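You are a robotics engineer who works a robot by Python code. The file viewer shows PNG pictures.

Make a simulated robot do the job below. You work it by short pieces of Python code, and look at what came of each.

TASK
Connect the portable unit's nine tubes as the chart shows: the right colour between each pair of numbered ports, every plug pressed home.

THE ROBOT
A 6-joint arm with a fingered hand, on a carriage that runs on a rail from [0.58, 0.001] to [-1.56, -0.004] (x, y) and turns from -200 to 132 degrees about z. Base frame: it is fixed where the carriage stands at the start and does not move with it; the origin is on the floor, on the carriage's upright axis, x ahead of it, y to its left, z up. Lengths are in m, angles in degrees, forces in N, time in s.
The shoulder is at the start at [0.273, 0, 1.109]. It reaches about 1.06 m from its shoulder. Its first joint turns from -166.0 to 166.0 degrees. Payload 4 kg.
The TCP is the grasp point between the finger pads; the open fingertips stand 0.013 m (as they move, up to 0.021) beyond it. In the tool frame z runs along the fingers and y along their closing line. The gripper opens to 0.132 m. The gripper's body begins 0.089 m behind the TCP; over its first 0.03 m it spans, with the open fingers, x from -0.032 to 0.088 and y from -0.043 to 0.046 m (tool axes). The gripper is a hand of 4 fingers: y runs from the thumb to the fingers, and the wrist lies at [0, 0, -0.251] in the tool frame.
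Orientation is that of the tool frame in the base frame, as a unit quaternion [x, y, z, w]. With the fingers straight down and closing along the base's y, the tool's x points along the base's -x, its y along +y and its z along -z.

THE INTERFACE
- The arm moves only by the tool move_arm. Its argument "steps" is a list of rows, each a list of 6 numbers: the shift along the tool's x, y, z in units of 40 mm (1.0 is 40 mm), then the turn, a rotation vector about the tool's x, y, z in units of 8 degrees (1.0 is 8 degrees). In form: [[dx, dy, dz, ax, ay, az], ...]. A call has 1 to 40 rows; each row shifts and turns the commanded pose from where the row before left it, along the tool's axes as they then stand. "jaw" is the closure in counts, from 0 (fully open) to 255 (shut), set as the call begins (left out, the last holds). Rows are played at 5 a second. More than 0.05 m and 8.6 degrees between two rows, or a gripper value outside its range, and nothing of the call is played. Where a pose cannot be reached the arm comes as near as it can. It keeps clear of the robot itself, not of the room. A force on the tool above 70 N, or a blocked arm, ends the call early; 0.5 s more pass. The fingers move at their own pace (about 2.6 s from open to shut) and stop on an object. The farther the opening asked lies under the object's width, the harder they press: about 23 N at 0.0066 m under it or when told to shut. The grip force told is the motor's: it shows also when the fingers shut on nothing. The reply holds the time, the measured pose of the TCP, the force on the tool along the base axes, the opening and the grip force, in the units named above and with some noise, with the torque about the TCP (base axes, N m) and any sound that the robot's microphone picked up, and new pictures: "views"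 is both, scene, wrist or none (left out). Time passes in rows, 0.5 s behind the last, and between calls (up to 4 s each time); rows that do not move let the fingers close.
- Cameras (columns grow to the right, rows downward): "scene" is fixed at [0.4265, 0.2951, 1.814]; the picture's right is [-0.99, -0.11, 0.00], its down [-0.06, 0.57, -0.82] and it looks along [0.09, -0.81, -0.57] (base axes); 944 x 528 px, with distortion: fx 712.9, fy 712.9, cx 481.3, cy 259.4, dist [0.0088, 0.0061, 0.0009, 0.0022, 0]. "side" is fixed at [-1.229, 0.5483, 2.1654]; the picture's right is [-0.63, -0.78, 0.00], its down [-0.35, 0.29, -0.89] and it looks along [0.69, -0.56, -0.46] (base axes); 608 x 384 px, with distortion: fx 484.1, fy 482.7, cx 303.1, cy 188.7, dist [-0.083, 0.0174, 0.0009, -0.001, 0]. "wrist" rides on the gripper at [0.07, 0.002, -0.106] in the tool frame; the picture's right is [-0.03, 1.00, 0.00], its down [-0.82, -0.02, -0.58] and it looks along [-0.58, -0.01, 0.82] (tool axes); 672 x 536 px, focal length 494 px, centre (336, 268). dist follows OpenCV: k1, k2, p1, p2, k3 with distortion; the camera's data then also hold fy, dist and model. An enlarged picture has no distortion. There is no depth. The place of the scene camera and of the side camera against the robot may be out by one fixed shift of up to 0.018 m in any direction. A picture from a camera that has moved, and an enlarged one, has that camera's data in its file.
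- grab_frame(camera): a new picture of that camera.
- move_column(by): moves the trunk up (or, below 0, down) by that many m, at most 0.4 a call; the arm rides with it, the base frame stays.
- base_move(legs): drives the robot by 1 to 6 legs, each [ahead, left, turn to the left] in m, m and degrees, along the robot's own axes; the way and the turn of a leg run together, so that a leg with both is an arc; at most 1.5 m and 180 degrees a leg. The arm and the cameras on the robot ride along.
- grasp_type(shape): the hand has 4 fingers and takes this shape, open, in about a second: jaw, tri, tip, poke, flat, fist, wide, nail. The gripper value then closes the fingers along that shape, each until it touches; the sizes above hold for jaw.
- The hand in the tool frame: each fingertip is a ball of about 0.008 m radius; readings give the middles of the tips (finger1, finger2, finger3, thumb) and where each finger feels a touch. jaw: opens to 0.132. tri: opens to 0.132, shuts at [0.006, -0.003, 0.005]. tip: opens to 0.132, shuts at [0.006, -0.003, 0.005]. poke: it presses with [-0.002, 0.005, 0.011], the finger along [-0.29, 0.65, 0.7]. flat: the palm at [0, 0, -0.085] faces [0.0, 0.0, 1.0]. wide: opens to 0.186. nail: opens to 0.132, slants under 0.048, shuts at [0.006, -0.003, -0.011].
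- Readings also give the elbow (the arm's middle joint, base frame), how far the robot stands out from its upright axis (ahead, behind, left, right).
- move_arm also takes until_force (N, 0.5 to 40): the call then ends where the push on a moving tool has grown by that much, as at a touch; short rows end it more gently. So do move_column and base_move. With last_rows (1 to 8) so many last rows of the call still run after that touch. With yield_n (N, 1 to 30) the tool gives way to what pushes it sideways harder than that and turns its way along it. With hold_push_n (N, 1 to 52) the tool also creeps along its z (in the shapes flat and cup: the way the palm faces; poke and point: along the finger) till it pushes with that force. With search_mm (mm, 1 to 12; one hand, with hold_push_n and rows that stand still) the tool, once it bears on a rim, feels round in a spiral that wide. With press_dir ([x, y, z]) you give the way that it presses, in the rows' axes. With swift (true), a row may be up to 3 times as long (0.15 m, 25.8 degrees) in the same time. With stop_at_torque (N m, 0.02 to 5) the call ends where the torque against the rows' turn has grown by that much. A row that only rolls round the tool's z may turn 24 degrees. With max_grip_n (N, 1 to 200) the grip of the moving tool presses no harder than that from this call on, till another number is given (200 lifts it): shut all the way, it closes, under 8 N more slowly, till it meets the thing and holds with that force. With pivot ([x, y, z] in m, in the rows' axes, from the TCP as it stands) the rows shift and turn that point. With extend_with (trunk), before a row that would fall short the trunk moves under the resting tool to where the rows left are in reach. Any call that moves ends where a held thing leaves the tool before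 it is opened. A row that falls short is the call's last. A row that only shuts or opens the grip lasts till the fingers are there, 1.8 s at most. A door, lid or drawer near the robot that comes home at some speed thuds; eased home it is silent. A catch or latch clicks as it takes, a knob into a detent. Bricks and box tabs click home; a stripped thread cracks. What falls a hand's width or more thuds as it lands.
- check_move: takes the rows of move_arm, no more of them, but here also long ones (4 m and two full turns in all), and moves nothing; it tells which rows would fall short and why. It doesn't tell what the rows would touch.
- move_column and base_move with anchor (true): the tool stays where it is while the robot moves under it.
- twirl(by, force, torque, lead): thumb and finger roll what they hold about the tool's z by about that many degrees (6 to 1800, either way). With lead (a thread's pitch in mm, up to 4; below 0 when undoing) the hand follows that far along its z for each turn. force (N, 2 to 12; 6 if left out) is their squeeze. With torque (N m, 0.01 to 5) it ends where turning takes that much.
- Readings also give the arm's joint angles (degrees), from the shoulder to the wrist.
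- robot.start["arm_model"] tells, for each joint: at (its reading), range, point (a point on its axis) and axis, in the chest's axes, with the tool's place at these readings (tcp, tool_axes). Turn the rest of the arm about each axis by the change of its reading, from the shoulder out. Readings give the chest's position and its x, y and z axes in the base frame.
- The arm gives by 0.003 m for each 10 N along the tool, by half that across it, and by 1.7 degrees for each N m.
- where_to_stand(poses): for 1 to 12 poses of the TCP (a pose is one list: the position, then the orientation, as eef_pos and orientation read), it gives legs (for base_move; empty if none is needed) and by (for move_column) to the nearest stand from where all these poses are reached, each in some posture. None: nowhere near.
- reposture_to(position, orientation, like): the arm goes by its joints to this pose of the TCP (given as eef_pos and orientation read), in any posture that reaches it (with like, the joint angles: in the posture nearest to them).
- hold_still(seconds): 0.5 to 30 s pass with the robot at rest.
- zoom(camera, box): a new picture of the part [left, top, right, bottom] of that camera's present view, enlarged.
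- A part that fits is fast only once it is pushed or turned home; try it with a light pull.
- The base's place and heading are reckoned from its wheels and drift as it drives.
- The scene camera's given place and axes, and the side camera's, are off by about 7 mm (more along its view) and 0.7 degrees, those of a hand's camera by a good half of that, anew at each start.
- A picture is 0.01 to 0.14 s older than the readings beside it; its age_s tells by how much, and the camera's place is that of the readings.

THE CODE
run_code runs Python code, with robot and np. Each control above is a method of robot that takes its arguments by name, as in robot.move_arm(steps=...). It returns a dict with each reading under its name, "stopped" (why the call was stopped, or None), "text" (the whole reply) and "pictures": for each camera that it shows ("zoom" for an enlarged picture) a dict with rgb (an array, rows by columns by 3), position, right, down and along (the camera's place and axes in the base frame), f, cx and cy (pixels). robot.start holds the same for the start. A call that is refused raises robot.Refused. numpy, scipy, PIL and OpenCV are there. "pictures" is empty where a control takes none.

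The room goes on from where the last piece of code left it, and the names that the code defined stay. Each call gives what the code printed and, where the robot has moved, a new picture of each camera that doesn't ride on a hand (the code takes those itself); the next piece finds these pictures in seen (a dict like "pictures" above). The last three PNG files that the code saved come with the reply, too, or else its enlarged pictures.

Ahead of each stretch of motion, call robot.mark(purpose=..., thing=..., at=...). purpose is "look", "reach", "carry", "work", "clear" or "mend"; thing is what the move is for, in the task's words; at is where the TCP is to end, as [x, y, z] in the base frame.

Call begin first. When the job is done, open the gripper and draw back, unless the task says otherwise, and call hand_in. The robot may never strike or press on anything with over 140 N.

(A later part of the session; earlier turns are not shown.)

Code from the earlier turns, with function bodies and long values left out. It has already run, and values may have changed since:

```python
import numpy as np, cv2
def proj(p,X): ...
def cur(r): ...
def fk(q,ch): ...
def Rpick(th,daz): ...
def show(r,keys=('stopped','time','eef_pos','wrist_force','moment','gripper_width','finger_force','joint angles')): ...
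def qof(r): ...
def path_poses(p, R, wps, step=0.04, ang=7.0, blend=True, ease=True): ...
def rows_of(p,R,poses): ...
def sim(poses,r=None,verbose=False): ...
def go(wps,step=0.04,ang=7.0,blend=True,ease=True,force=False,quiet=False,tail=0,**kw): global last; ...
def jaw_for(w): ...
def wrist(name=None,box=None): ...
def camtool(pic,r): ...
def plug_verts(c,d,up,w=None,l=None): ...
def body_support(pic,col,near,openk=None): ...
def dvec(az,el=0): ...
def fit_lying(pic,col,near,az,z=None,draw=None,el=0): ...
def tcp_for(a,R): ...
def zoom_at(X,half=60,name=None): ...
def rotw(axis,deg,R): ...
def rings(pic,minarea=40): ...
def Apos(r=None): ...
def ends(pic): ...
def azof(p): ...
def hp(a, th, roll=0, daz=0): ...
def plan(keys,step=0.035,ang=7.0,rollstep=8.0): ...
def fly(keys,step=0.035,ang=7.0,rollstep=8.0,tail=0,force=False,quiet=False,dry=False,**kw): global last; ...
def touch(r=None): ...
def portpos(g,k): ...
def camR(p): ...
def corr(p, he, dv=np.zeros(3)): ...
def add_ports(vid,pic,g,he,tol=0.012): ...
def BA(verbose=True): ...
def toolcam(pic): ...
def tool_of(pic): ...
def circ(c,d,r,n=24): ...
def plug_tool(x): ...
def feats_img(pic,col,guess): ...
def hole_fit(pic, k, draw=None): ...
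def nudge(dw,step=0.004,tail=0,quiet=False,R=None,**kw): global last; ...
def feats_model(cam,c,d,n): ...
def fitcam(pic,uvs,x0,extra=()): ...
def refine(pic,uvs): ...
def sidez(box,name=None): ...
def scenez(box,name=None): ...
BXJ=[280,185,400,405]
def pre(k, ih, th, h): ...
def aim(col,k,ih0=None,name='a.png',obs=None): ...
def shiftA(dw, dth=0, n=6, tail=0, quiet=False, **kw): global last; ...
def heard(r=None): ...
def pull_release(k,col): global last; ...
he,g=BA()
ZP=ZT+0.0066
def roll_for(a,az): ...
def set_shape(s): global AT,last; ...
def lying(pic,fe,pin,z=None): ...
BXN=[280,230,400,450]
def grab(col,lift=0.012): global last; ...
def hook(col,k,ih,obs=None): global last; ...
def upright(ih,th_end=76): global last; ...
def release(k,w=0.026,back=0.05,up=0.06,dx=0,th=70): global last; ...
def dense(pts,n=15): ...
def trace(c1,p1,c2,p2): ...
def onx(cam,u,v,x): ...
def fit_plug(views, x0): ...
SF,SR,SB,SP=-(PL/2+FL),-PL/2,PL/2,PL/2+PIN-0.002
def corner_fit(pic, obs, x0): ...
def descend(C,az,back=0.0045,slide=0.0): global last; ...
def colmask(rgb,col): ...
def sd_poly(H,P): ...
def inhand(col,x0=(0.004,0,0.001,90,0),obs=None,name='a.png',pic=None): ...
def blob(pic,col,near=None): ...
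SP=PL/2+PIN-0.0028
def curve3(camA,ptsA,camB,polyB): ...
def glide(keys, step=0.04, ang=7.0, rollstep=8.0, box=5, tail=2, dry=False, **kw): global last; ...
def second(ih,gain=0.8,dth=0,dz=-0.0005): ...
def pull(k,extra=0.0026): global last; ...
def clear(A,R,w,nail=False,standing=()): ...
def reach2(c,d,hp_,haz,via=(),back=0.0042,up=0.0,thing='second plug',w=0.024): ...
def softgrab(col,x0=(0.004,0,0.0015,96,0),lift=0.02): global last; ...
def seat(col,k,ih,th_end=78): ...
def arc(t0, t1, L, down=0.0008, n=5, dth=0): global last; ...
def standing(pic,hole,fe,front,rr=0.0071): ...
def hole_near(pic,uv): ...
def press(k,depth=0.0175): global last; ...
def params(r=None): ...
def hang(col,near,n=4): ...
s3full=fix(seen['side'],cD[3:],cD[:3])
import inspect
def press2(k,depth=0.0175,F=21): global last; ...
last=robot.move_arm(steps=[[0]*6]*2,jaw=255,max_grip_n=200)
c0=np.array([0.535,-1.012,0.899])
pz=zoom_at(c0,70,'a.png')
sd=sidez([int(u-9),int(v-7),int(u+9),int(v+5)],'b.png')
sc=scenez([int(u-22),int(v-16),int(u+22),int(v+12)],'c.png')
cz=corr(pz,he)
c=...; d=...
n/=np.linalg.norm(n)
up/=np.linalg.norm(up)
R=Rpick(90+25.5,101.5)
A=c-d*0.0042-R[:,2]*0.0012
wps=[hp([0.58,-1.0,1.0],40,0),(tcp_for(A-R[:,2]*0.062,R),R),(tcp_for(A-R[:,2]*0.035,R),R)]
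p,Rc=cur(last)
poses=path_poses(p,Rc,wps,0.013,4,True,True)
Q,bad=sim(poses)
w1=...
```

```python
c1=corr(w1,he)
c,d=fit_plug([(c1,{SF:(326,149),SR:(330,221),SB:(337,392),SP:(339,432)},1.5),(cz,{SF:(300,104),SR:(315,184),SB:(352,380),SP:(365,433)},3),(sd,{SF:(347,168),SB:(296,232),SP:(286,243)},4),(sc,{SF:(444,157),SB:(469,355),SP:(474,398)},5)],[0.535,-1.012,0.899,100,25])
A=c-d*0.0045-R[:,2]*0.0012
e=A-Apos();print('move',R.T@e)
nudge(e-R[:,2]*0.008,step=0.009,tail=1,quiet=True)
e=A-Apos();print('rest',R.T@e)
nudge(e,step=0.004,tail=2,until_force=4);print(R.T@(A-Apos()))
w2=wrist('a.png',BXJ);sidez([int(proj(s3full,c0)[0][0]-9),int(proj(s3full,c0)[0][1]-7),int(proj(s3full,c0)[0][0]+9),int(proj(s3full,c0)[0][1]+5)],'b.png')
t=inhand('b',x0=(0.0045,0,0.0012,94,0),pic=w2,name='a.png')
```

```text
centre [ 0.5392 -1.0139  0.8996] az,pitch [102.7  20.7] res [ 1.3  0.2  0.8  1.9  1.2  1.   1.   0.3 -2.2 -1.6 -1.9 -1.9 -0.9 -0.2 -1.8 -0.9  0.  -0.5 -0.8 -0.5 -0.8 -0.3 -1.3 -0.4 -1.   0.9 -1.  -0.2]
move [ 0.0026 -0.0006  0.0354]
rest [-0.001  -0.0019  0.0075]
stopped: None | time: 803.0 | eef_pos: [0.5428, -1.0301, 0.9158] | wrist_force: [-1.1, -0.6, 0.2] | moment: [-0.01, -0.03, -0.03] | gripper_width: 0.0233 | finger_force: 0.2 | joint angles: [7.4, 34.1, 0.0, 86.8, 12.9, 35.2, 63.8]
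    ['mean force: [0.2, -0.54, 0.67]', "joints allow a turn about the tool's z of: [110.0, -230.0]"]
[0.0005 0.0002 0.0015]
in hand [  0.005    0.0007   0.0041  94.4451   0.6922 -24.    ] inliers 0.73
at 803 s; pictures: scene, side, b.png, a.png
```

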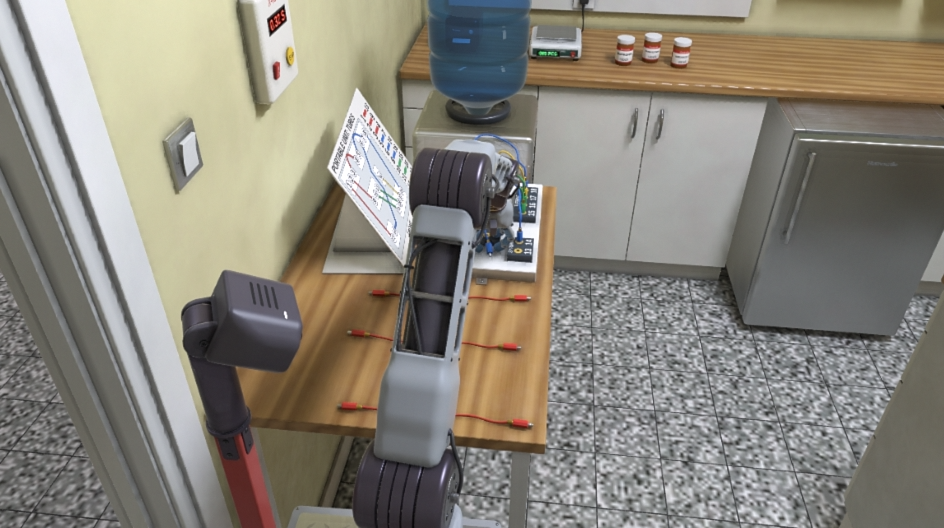

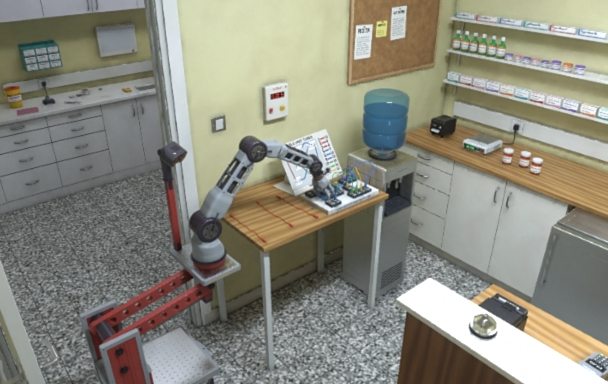

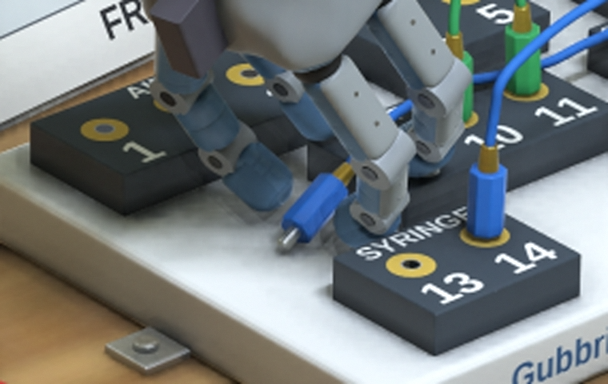

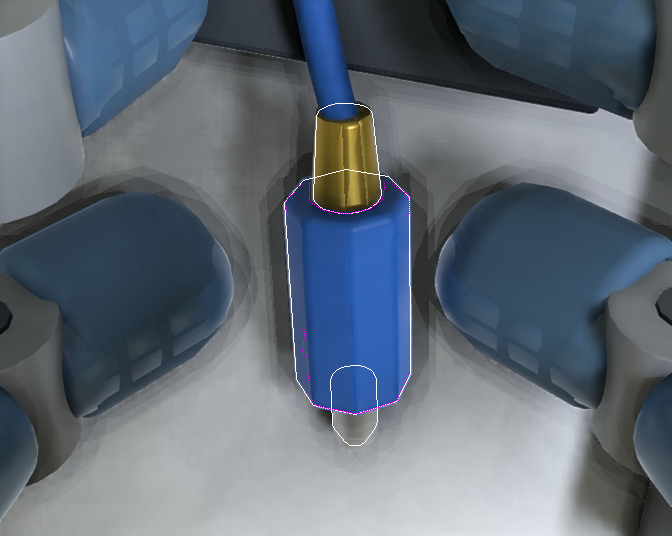

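```python
nudge(R@np.array([0.0,0.0007,0.0017]),tail=2,until_force=3);print(R.T@(A-Apos()))
ih=softgrab('b',x0=(0.0045,0,0.0015,94,0));wrist('b.png')
```

```text
stopped: None | time: 803.8 | eef_pos: [0.5423, -1.0323, 0.9149] | wrist_force: [0.3, 0.3, 2.3] | moment: [-0.04, 0.0, 0.03] | gripper_width: 0.0232 | finger_force: 0.1 | joint angles: [7.4, 34.2, 0.0, 86.7, 12.9, 35.2, 63.7]
    ['mean force: [0.36, 0.52, 1.9]', 'touch: [[0.0137, 0.0181, 0.0137], -, -, [0.0137, -0.0207, 0.0141]]', "joints allow a turn about the tool's z of: [110.0, -230.0]"]
[-0.001  -0.0007 -0.0003]
stopped: None | time: 804.9 | eef_pos: [0.5446, -1.0322, 0.9147] | wrist_force: [1.7, 0.1, 3.0] | moment: [-0.08, -0.08, 0.02] | gripper_width: 0.0034 | finger_force: 0.1 | joint angles: [7.4, 34.2, 0.0, 86.7, 13.0, 35.2, 63.6]
    ['mean force: [0.28, 0.17, 2.45]', 'touch: [-, [-0.0181, 0.0067, 0.0064], [-0.0191, -0.0074, 0.0048], [0.0139, -0.0086, 0.0157]]', "joints allow a turn about the tool's z of: [110.0, -230.0]"]
stopped: None | time: 806.0 | eef_pos: [0.5442, -1.0324, 0.9168] | wrist_force: [2.4, 2.1, 6.5] | moment: [-0.09, -0.08, 0.08] | gripper_width: 0.0 | finger_force: 14.8 | joint angles: [7.4, 34.1, 0.0, 86.7, 13.3, 35.1, 63.3]
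    ['mean force: [2.38, 2.05, 5.92]', 'touch: [-, [-0.0184, 0.0061, 0.0051], [-0.0187, -0.0071, 0.0044], [0.0147, -0.007, 0.0155]]', "joints allow a turn about the tool's z of: [110.0, -230.0]"]
stopped: None | time: 807.1 | eef_pos: [0.5427, -1.0351, 0.9344] | wrist_force: [0.7, 1.2, -0.3] | moment: [0.0, -0.03, 0.02] | gripper_width: 0.0 | finger_force: 10.0 | joint angles: [7.4, 33.5, 0.0, 84.8, 12.1, 37.8, 64.8]
    ['touch: [-, [-0.0178, 0.0073, 0.0046], [-0.0186, -0.0064, 0.0041], -]', "joints allow a turn about the tool's z of: [100.0, -230.0]"]
[[0.018, 0.0065, 0.0055], [-0.0181, 0.0116, 0.005], [-0.0188, -0.0116, 0.0034], [0.0192, -0.0051, 0.0073]]
in hand [ 0.005  -0.0007  0.0031 97.8183 -4.4317  4.4154] inliers 0.85
at 807 s; pictures: scene, side, a.png, b.png
```

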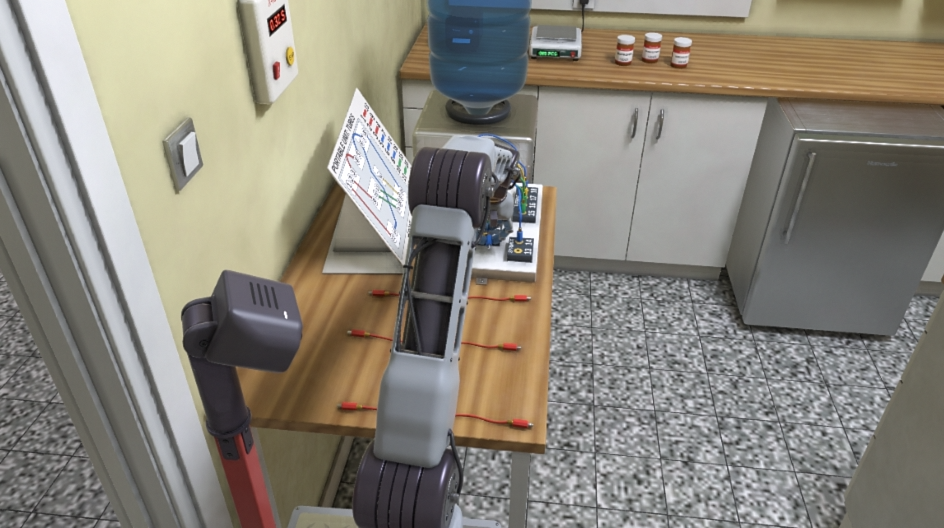

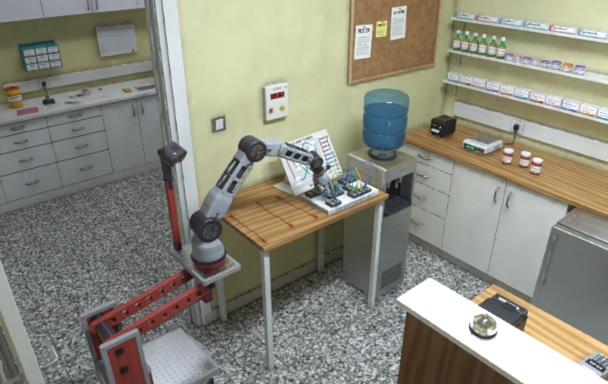

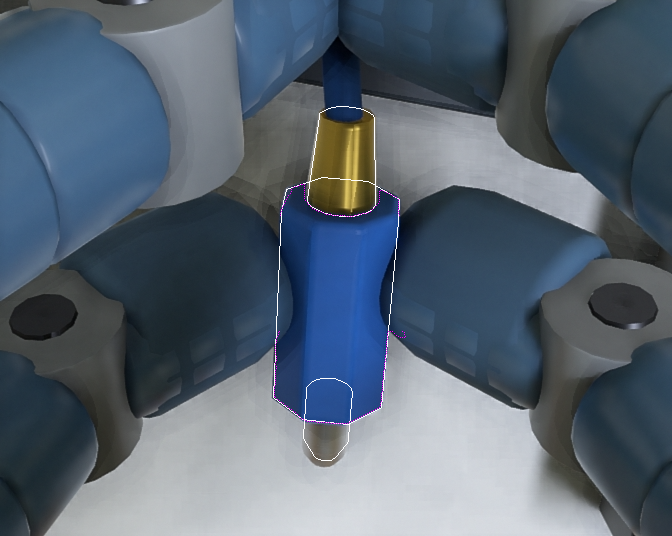

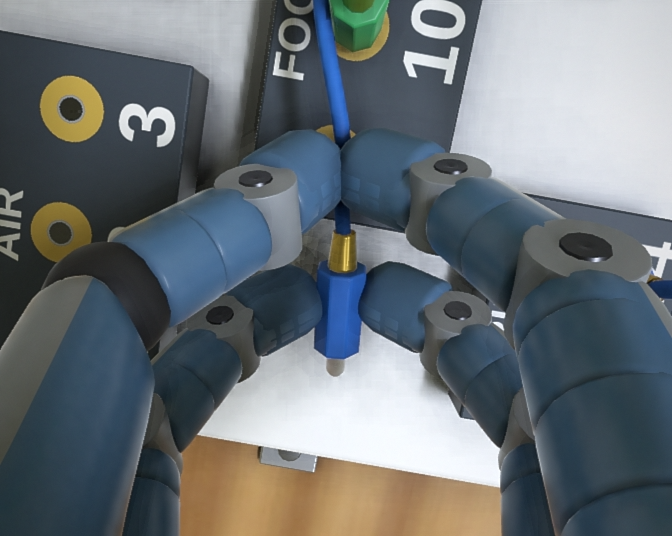

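```python
k=5;apre=pre(5,ih,80,0.014);print(apre)
keys=[([0.565,-1.02,0.975],30,0),([0.615,-1.04,1.035],48,0),([0.655,-1.085,1.05],66,0),([0.65,-1.135,1.015],76,0)]
fly(keys+[(apre,80,0)],step=0.024,dry=True)
robot.mark(purpose='carry',thing='blue tube, second plug to port 5',at=hp(apre,80)[0].tolist())
fly(keys,step=0.024,tail=2,jaw=255)
wrist('a.png');sidez([300,145,380,205],'b.png');scenez([420,120,560,290],'c.png')
```

```text
[ 0.6234 -1.1713  0.9477]
16 []
[[  7.  32.  85.  10.  37.  70.]
 [  4.  28.  87.   2.  35.  88.]
 [  1.  24.  91.   0.  26.  90.]
 [ -2.  21.  96.   0.  10.  90.]
 [ -4.  24.  99.  -0.  -9.  90.]
 [ -3.  31.  98.  -0. -23.  90.]
 [ -2.  37.  95.  -0. -31.  90.]
 [ -1.  42.  93.  -0. -35.  90.]] [ -1.  43.  93.  -0. -36.  90.]
stopped: None | time: 810.4 | eef_pos: [0.6504, -1.1328, 1.0321] | wrist_force: [-0.8, -0.3, 0.2] | moment: [-0.01, -0.03, 0.01] | gripper_width: 0.0 | finger_force: 10.0 | joint angles: [-3.1, 33.1, 0.0, 96.9, 0.1, -25.8, 90.1]
    ['mean force: [0.15, 0.08, -0.31]', 'touch: [-, [-0.0187, 0.0061, 0.005], [-0.0192, -0.0074, 0.0047], -]', "joints allow a turn about the tool's z of: [80.0, -260.0]"]
at 810 s; pictures: scene, side, a.png, b.png, c.png
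```

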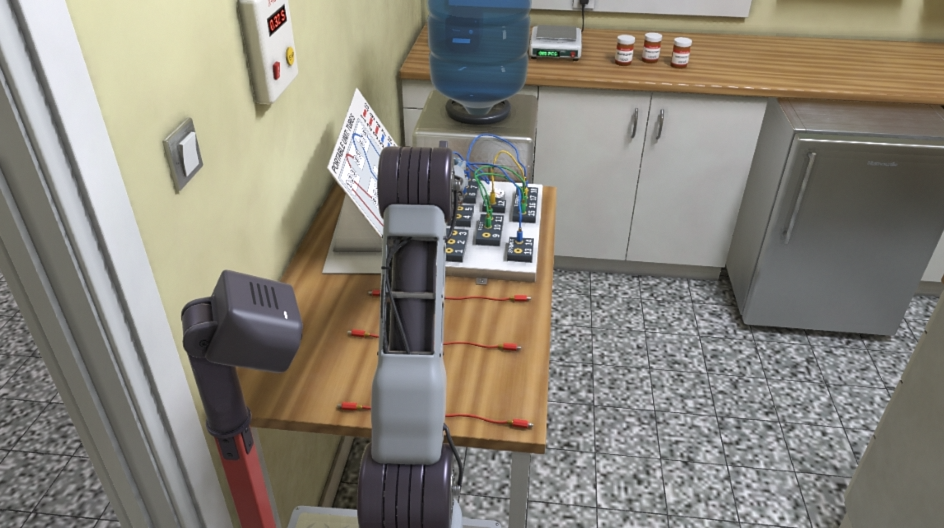

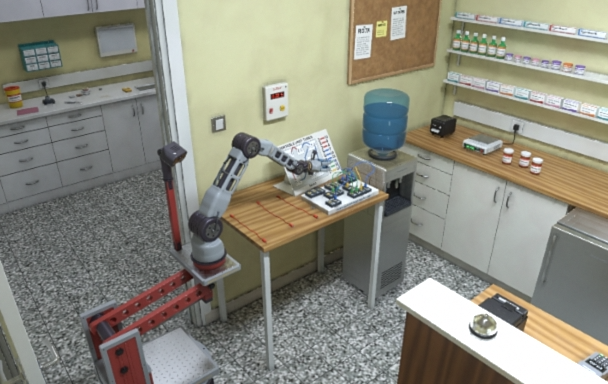

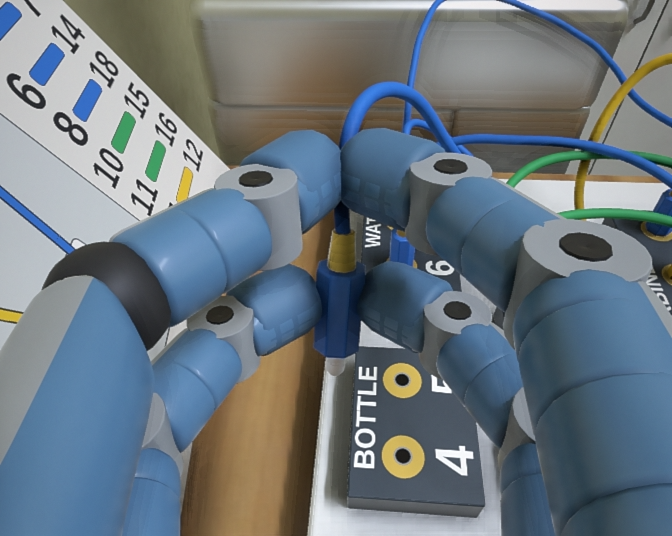

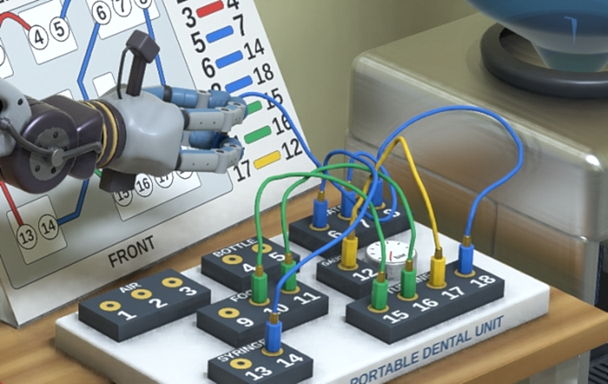

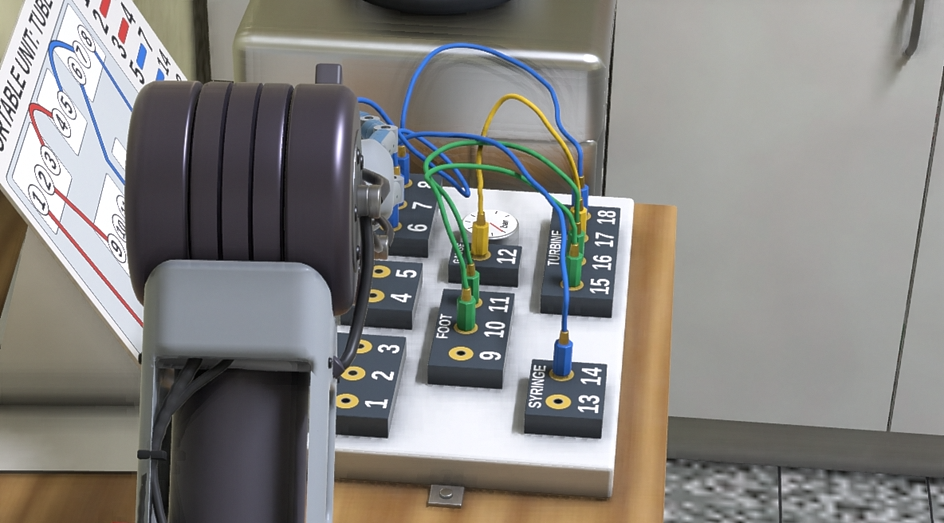

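```python
ih=inhand('b',x0=ih['x'],name='b.png');print(ih['d'])
def pre_r(k,ih,th,h,roll):
    a=portpos(g,k)+[0,0,h]
    for i in range(3):
        p,R=hp(a,th,roll);a=a+(portpos(g,k)+[0,0,h]-(p+R@ih['tip']))
    return a,R@ih['d']
for rl in (-4,0,4): print(rl,pre_r(5,ih,82,0.012,rl))
```

```text
in hand [ 0.0055 -0.0008  0.0042 98.1013 -4.4379  4.9029] inliers 0.86
[-0.9871 -0.0774 -0.1405]
-4 (array([ 0.6252, -1.1695,  0.9468]), array([-0.0058,  0.277 , -0.9609]))
0 (array([ 0.6232, -1.1696,  0.9467]), array([ 0.0642,  0.2799, -0.9579]))
4 (array([ 0.6213, -1.1696,  0.9464]), array([ 0.1339,  0.2815, -0.9502]))
at 810 s; pictures: b.png
```

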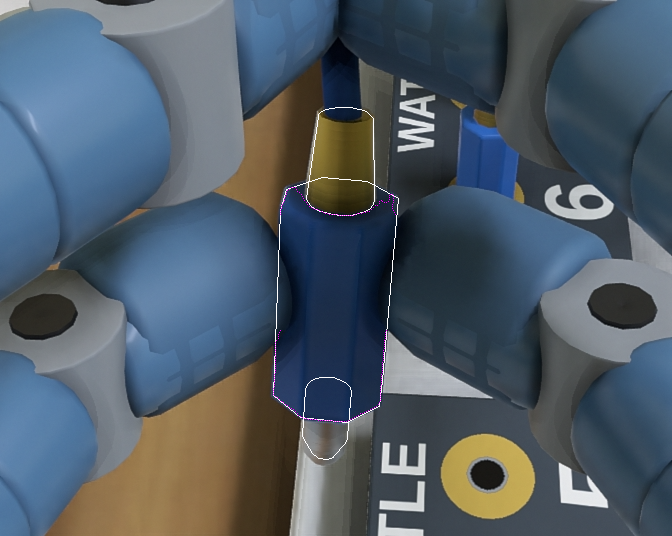

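```python
ih['x'][2]=0.003;ih['x'][0]=0.0046
apre=pre_r(5,ih,83,0.012,-4)[0]
fly([([0.636,-1.16,0.978],81,-3),(apre,83,-4)],step=0.016,tail=2)
ih=aim('b',5,ih);sidez([300,145,380,205],'b.png')
```

```text
stopped: None | time: 812.4 | eef_pos: [0.6254, -1.1677, 0.9661] | wrist_force: [0.6, 0.2, -0.4] | moment: [0.01, 0.01, 0.01] | gripper_width: 0.0 | finger_force: 10.5 | joint angles: [-1.3, 44.1, 0.0, 93.7, 0.4, -40.6, 85.6]
    ['mean force: [-0.29, -0.13, -0.24]', 'touch: [-, [-0.0179, 0.0064, 0.005], [-0.0184, -0.0071, 0.0035], -]', "joints allow a turn about the tool's z of: [80.0, -250.0]"]
in hand [ 0.0048 -0.0008  0.003  97.3237 -4.2202  4.8837] inliers 0.85
hole [ 0.6264 -1.1673  0.9068] r 0.00911 68 grid [ 0.626  -1.1658  0.9068] | tip [ 0.6254 -1.1675  0.9196] dir [-0.0094  0.2505 -0.9681] | hole-tip [ 0.0009  0.0002 -0.0128] | pose [ 0.6259 -1.1685  0.9652]
at 812 s; pictures: scene, side, a.png, b.png
```

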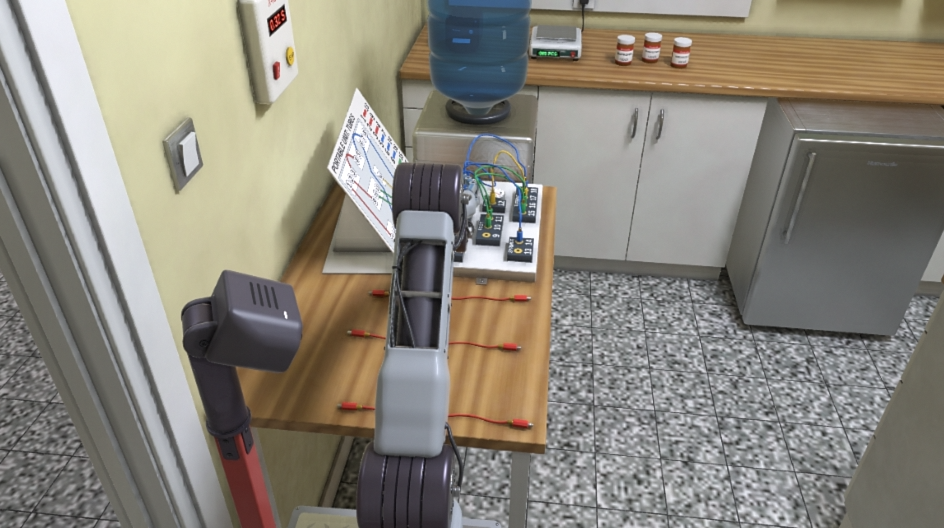

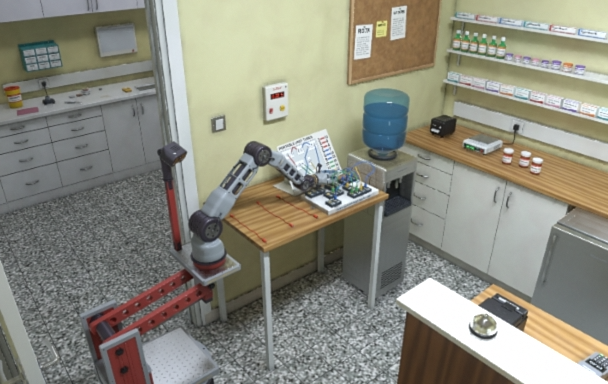

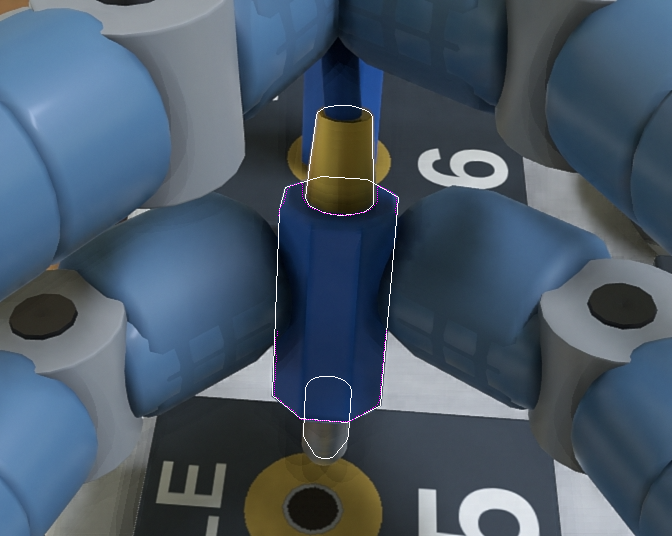

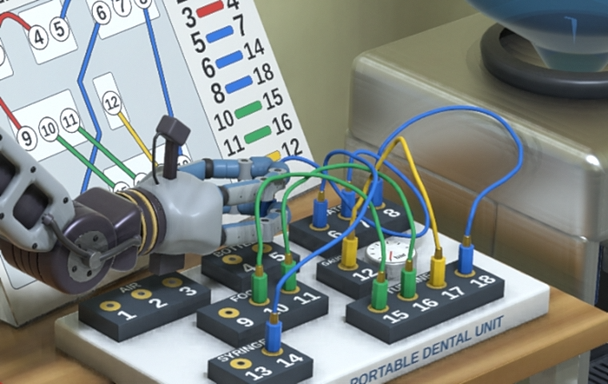

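```python
robot.mark(purpose='work',thing='blue plug into port 5',at=(np.array(last['eef_pos'])+ih['delta']-[0,0,0.009]).tolist())
shiftA(ih['delta']+[0,-0.0009-0.0009,0.004-0.0002],dth=-2,n=2,tail=2,quiet=True)
ih=aim('b',5,ih,name=None)
ih=hook('b',5,ih);print('depth',ih['hole'][2]-ih['tipw'][2]);sidez([300,170,350,205],'b.png')
```

```text
in hand [ 0.0051 -0.0008  0.0035 98.2803 -4.0754  4.5117] inliers 0.81
hole [ 0.627  -1.166   0.9068] r 0.00914 60 grid [ 0.626  -1.1658  0.9068] | tip [ 0.626  -1.1662  0.9105] dir [-0.0161  0.2978 -0.9546] | hole-tip [ 0.001   0.0001 -0.0037] | pose [ 0.6267 -1.1687  0.9564]
in hand [ 0.0052 -0.0008  0.0037 98.4061 -4.2686  3.9591] inliers 0.87
hole [ 0.6265 -1.1669  0.9068] r 0.00911 60 grid [ 0.626  -1.1658  0.9068] | tip [ 0.627  -1.1682  0.9106] dir [-0.0108  0.3001 -0.9538] | hole-tip [-0.0005  0.0013 -0.0038] | pose [ 0.6275 -1.1707  0.9566]
stopped: stopped in row 9: the force on the tool changed by as much as was asked; the commanded pose now lies on the row's line, as far along as the tool got | time: 816.3 | eef_pos: [0.628, -1.1711, 0.9496] | wrist_force: [-0.4, -1.1, 0.8] | moment: [0.02, 0.01, -0.02] | gripper_width: 0.0 | finger_force: 13.8 | joint angles: [-1.5, 45.3, 0.0, 92.7, 0.7, -39.0, 85.2]
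    ['touch: [-, [-0.0176, 0.0067, 0.005], [-0.0191, -0.0062, 0.0041], -]', "joints allow a turn about the tool's z of: [80.0, -250.0]", "stopped in row 9: the force on the tool changed by as much as was asked; the commanded pose now lies on the row's line, as far along as the tool got"]
in hand [ 0.0045 -0.0007  0.0026 96.1248 -3.2059  3.2721] inliers 0.75
hole [ 0.6261 -1.1664  0.9068] r 0.00908 54 grid [ 0.626  -1.1658  0.9068] | tip [ 0.6263 -1.1689  0.9033] dir [-0.0302  0.2606 -0.965 ] | hole-tip [-0.0002  0.0024  0.0034] | pose [ 0.6275 -1.1711  0.9486]
depth 0.003448414911106479
at 820 s; pictures: scene, side, a.png, b.png
```

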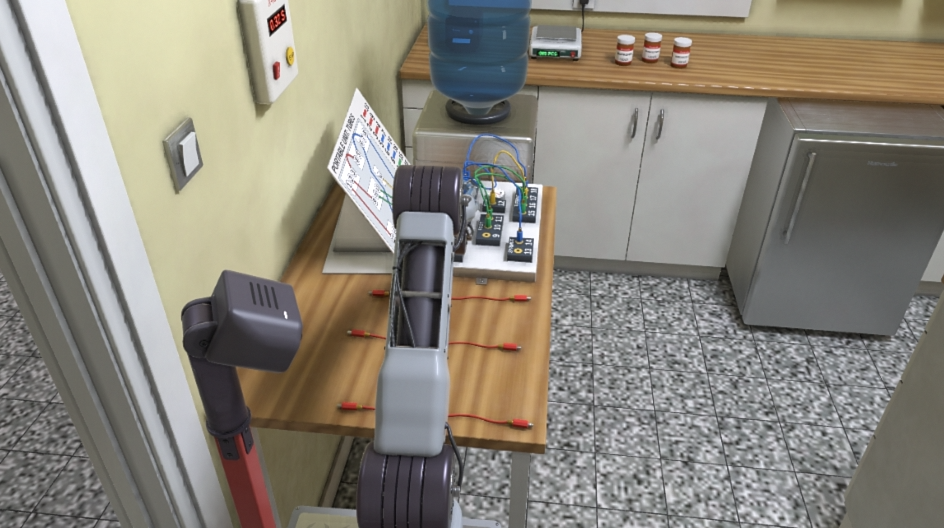

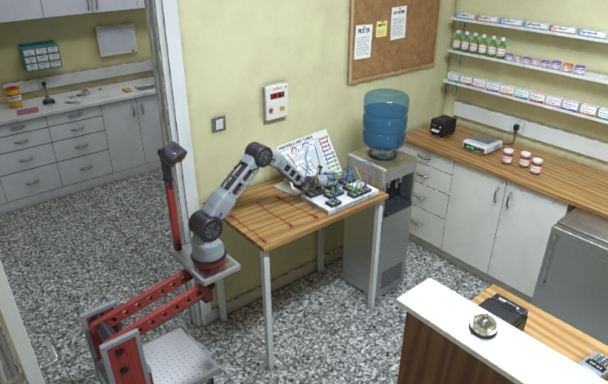

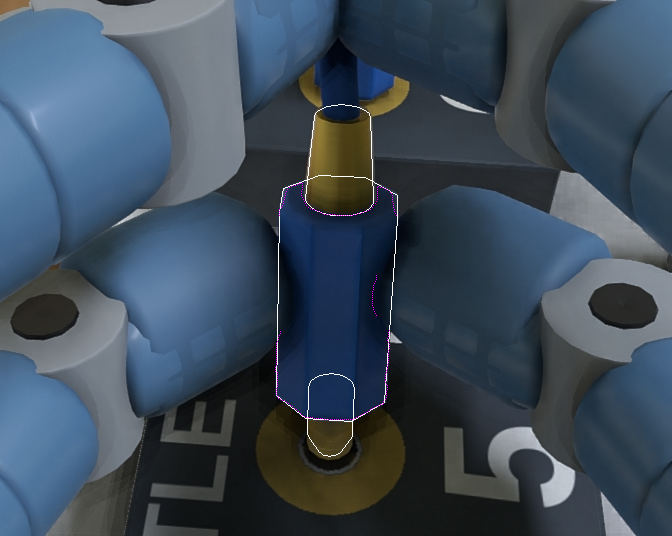

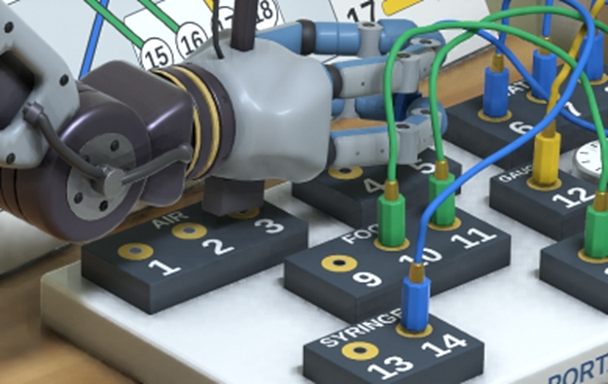

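```python
upright(ih,th_end=78)
ih=aim('b',5,dict(x=np.r_[ih['x'][:3],82,-2]))
```

```text
stopped: None | time: 823.3 | eef_pos: [0.6274, -1.1648, 0.9492] | wrist_force: [0.6, -1.3, 1.4] | moment: [-0.03, -0.04, 0.01] | gripper_width: 0.0066 | finger_force: 0.1 | joint angles: [-1.5, 43.8, 0.0, 93.8, 0.8, -36.2, 85.1]
    ['mean force: [0.25, -0.82, 2.39]', 'touch: [-, [-0.0184, 0.0064, 0.0062], [-0.0194, -0.0067, 0.0055], -]', "joints allow a turn about the tool's z of: [80.0, -250.0]"]
[[0.0179, 0.0109, 0.0048], [-0.0176, 0.0123, 0.0056], [-0.0179, -0.0131, 0.0053], [0.0191, -0.0112, 0.0055]]
in hand [ 0.0051 -0.001   0.0042 80.2762 -3.3468  4.3986] inliers 0.81
hole [ 0.627  -1.1665  0.9068] r 0.00916 46 grid [ 0.626  -1.1658  0.9068] | tip [ 0.6272 -1.1684  0.9035] dir [-0.0182  0.0304 -0.9994] | hole-tip [-0.0002  0.0019  0.0033] | pose [ 0.6278 -1.1635  0.9498]
at 823 s; pictures: scene, side, a.png
```

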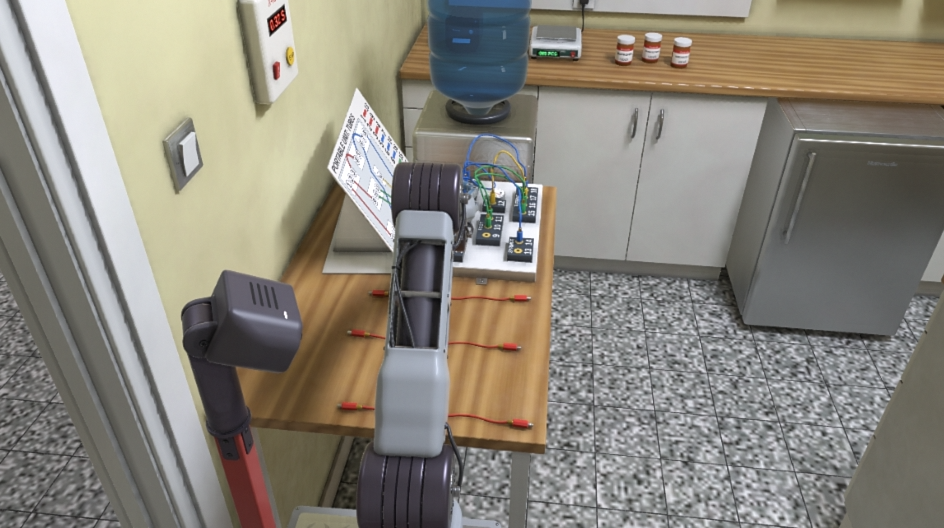

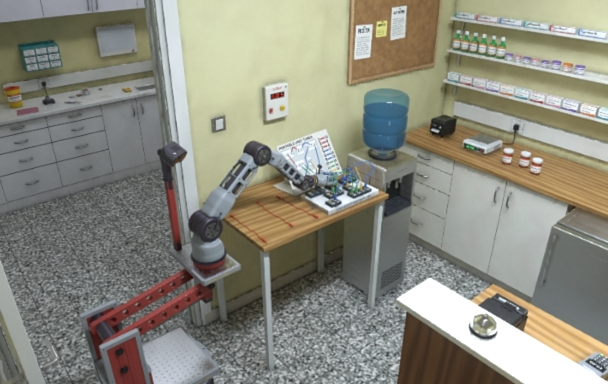

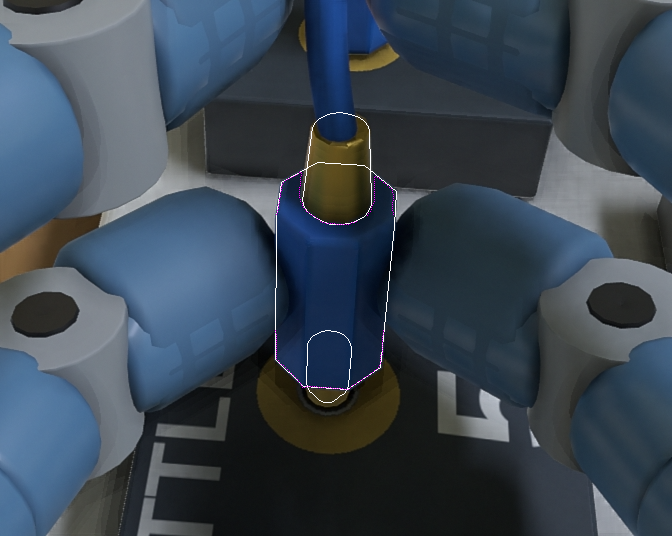

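```python
sn=press(5)
```

```text
['touch: [-, [-0.0185, 0.0078, 0.0061], [-0.0198, -0.0056, 0.0068], -]'] 6.4
['touch: [-, [-0.0165, 0.0069, 0.005], [-0.0187, -0.0065, 0.0044], -]'] 23.4
stopped: None | time: 828.5 | eef_pos: [0.6272, -1.1644, 0.9382] | wrist_force: [0.3, 0.9, 12.2] | moment: [-0.02, 0.03, 0.0] | gripper_width: 0.0001 | finger_force: 23.1 | joint angles: [-1.5, 45.0, 0.0, 93.9, 0.8, -37.8, 85.0]
    ['mean force: [0.36, 1.73, 12.73]', 'touch: [-, [-0.0181, 0.0075, 0.0051], [-0.0185, -0.0057, 0.0054], -]', "joints allow a turn about the tool's z of: [80.0, -250.0]", 'heard: snap']
went 0.0098 snap True
at 828 s; pictures: scene, side, a.png
```

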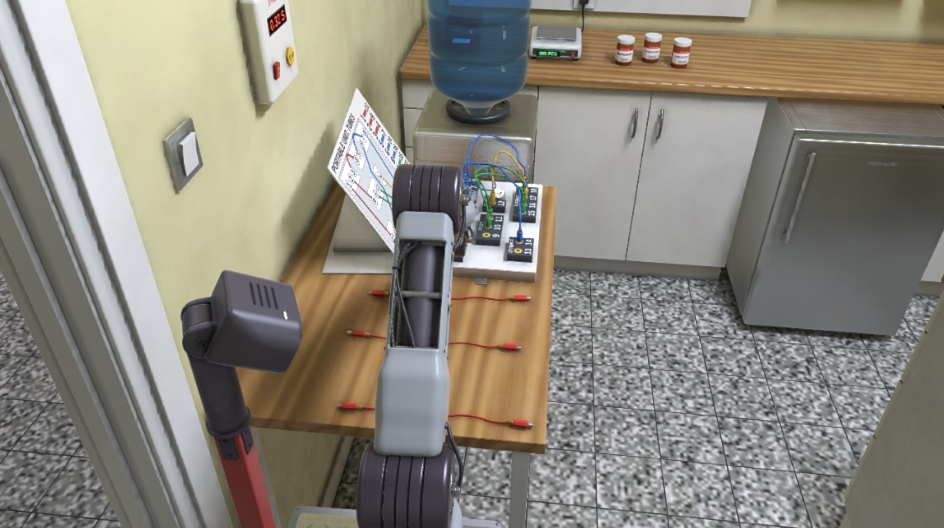

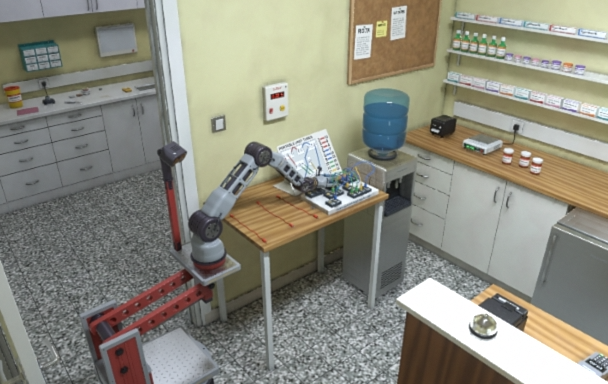

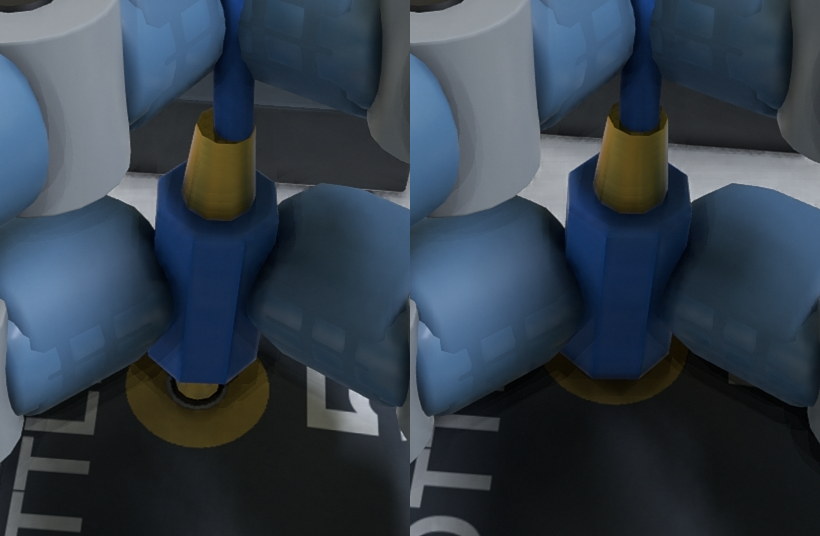

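```python
ok=pull(5,extra=0.003);wrist('a.png',BXJ)
if ok:
    f=dvec(azof(portpos(g,5)));a=Apos()
    robot.mark(purpose='clear',thing='blue plug in port 5',at=hp([0.64,-0.95,1.06],40)[0].tolist())
    nudge([0,0,-0.002],jaw=jaw_for(0.028),tail=2,quiet=True);a=Apos()
    fly([(a-f*0.028+[0.001,0,0.008],78,-4),(a-f*0.08+[0.006,0,0.04],72,0),([0.64,-1.01,1.02],56,8),([0.645,-0.94,1.05],36,25)],step=0.028,tail=1)
    wrist('a.png');sidez([285,145,380,225],'b.png');scenez([320,170,560,330],'c.png')
```

```text
pull -0.36 rose 0.0019 [] None
stopped: None | time: 833.9 | eef_pos: [0.639, -0.9537, 1.0638] | wrist_force: [1.0, -0.5, 0.7] | moment: [-0.02, 0.0, 0.03] | gripper_width: 0.029 | finger_force: 0.0 | joint angles: [-3.4, 12.9, 0.0, 99.8, -0.3, 31.4, 115.8]
    ["joints allow a turn about the tool's z of: [50.0, -290.0]"]
at 834 s; pictures: scene, side, a.png, b.png, c.png
```

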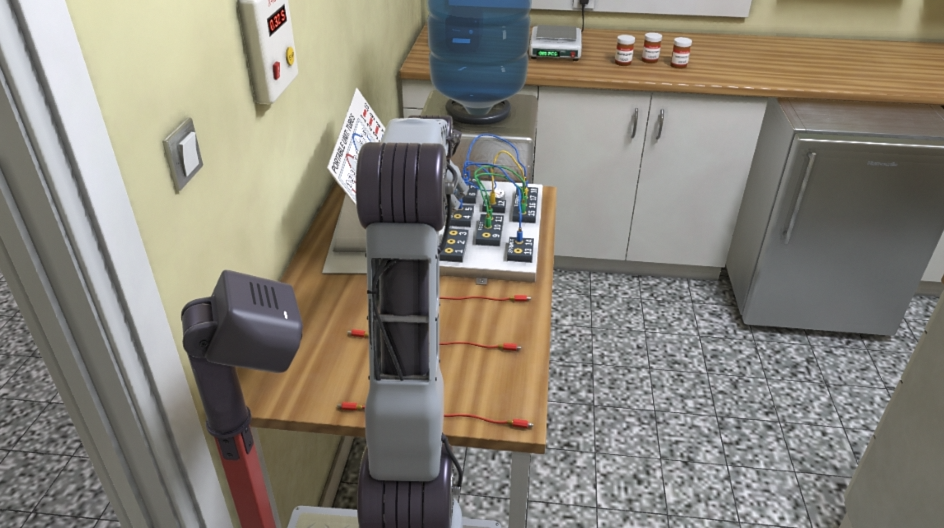

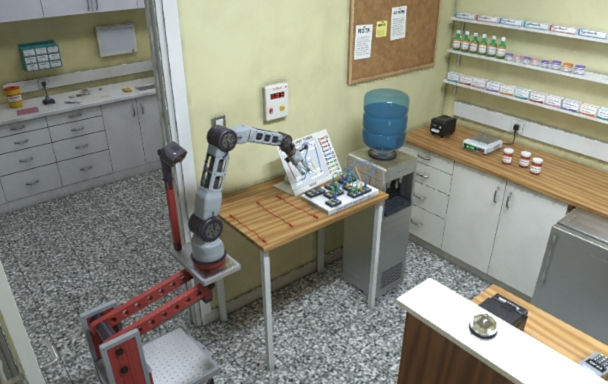

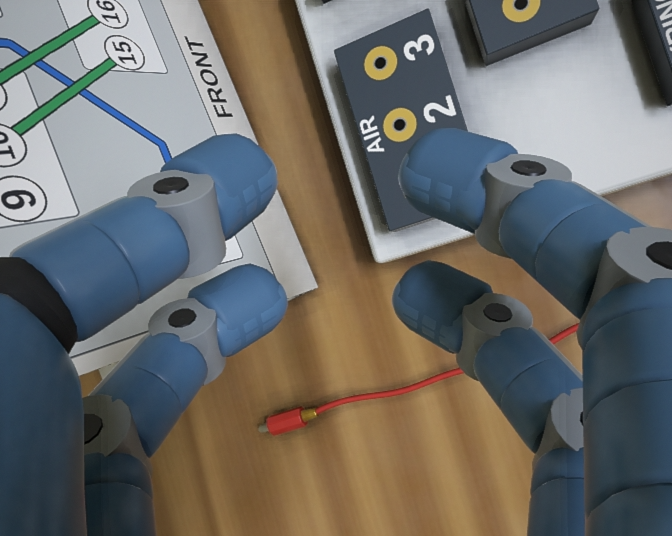

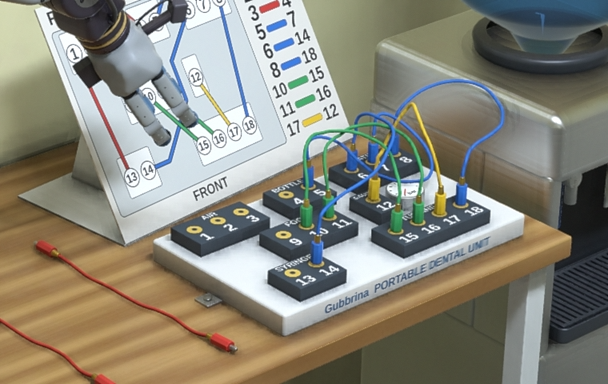

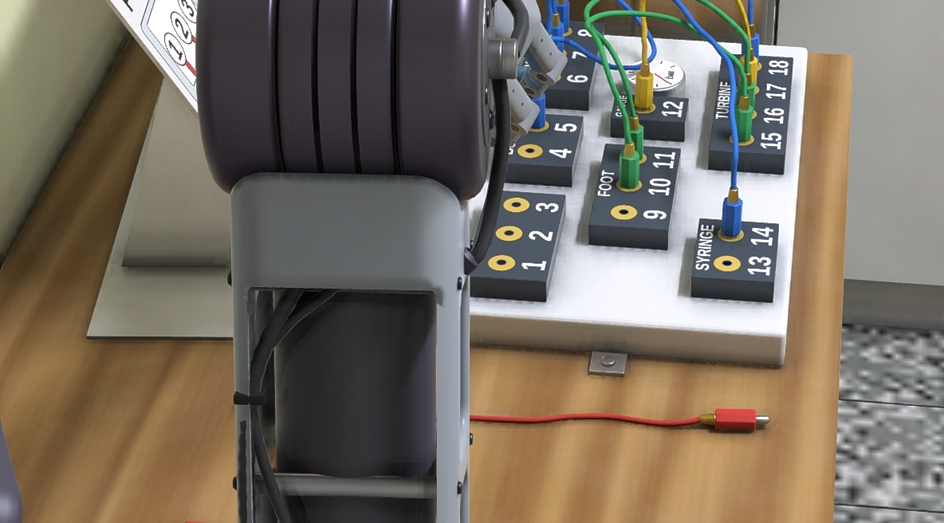

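```python
sc=scenez([500,285,545,310],'c.png')
C=np.array([0.458,-0.886,ZP]);az=180;rl=roll_for(C,az);print(rl)
robot.mark(purpose='reach',thing='plug of the first red tube',at=tcp_for(C+[0.005,0,0.002],Rpick(90,az)).tolist())
set_shape('nail')
keys=[([0.56,-0.90,1.02],15,-35),([0.485,-0.886,0.965],3,rl+12),(C+[0.006,0,0.055],0,rl)]
fly(keys,step=0.03,rollstep=8,tail=2,jaw=jaw_for(0.016))
p1=wrist('a.png',[270,130,410,310])
```

```text
-100.5930238138412
stopped: None | time: 839.3 | eef_pos: [0.4811, -0.8831, 0.9111] | wrist_force: [0.4, 0.2, 0.4] | moment: [0.01, 0.06, -0.02] | gripper_width: 0.0156 | finger_force: 0.1 | joint angles: [11.6, 28.8, 0.0, 92.4, -0.3, 59.2, -10.4]
    ['mean force: [-0.3, 0.17, -0.2]', "joints allow a turn about the tool's z of: [180.0, -160.0]"]
at 839 s; pictures: scene, side, c.png, a.png
```

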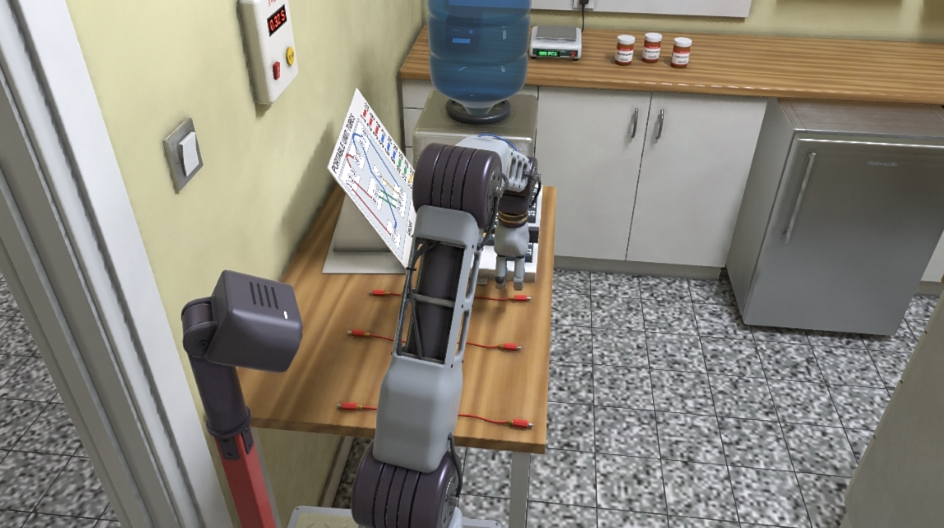

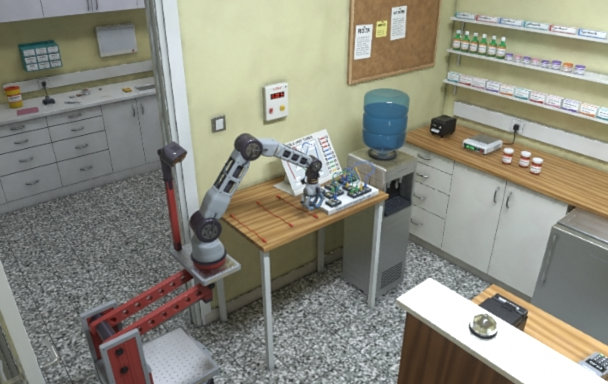

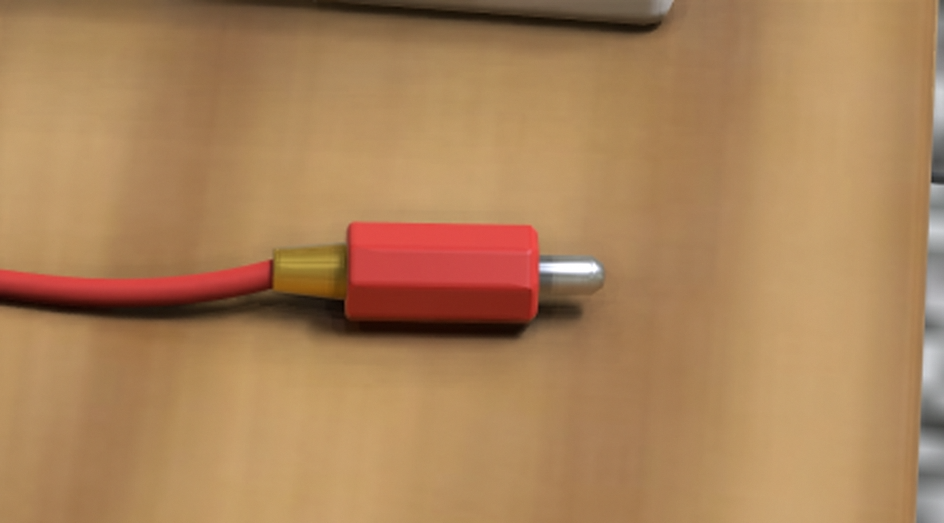

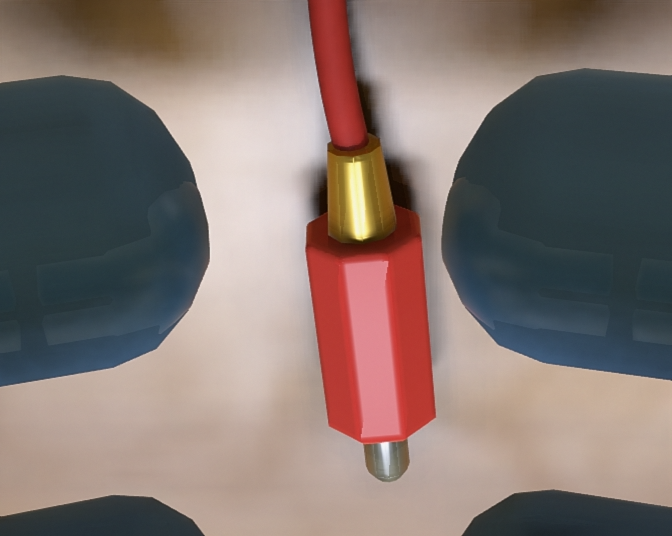

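```python
C,az=lying(p1,(353,144),(387,459))
descend(C,az,back=0.005)
w2=wrist('b.png',BXN)
```

```text
plug [ 0.4583 -0.8877  0.8663] az 185.5 len 0.0428 (0.043)
err [ 0.0004  0.0015 -0.0006]
stopped: stopped in row 6: the force on the tool changed by as much as was asked; the commanded pose now lies on the row's line, as far along as the tool got | time: 842.4 | eef_pos: [0.4823, -0.887, 0.856] | wrist_force: [-0.8, 0.1, 1.7] | moment: [-0.01, -0.04, -0.02] | gripper_width: 0.0158 | finger_force: 0.1 | joint angles: [11.6, 32.2, 0.0, 95.9, -0.1, 51.6, -15.1]
    ['touch: [[0.0184, 0.0162, -0.0031], -, [-0.0177, -0.0158, -0.0027], [0.0186, -0.0159, -0.0034]]', "joints allow a turn about the tool's z of: [180.0, -150.0]", "stopped in row 6: the force on the tool changed by as much as was asked; the commanded pose now lies on the row's line, as far along as the tool got"]
[ 0.4644 -0.8886  0.8665]
at 842 s; pictures: scene, side, b.png
```

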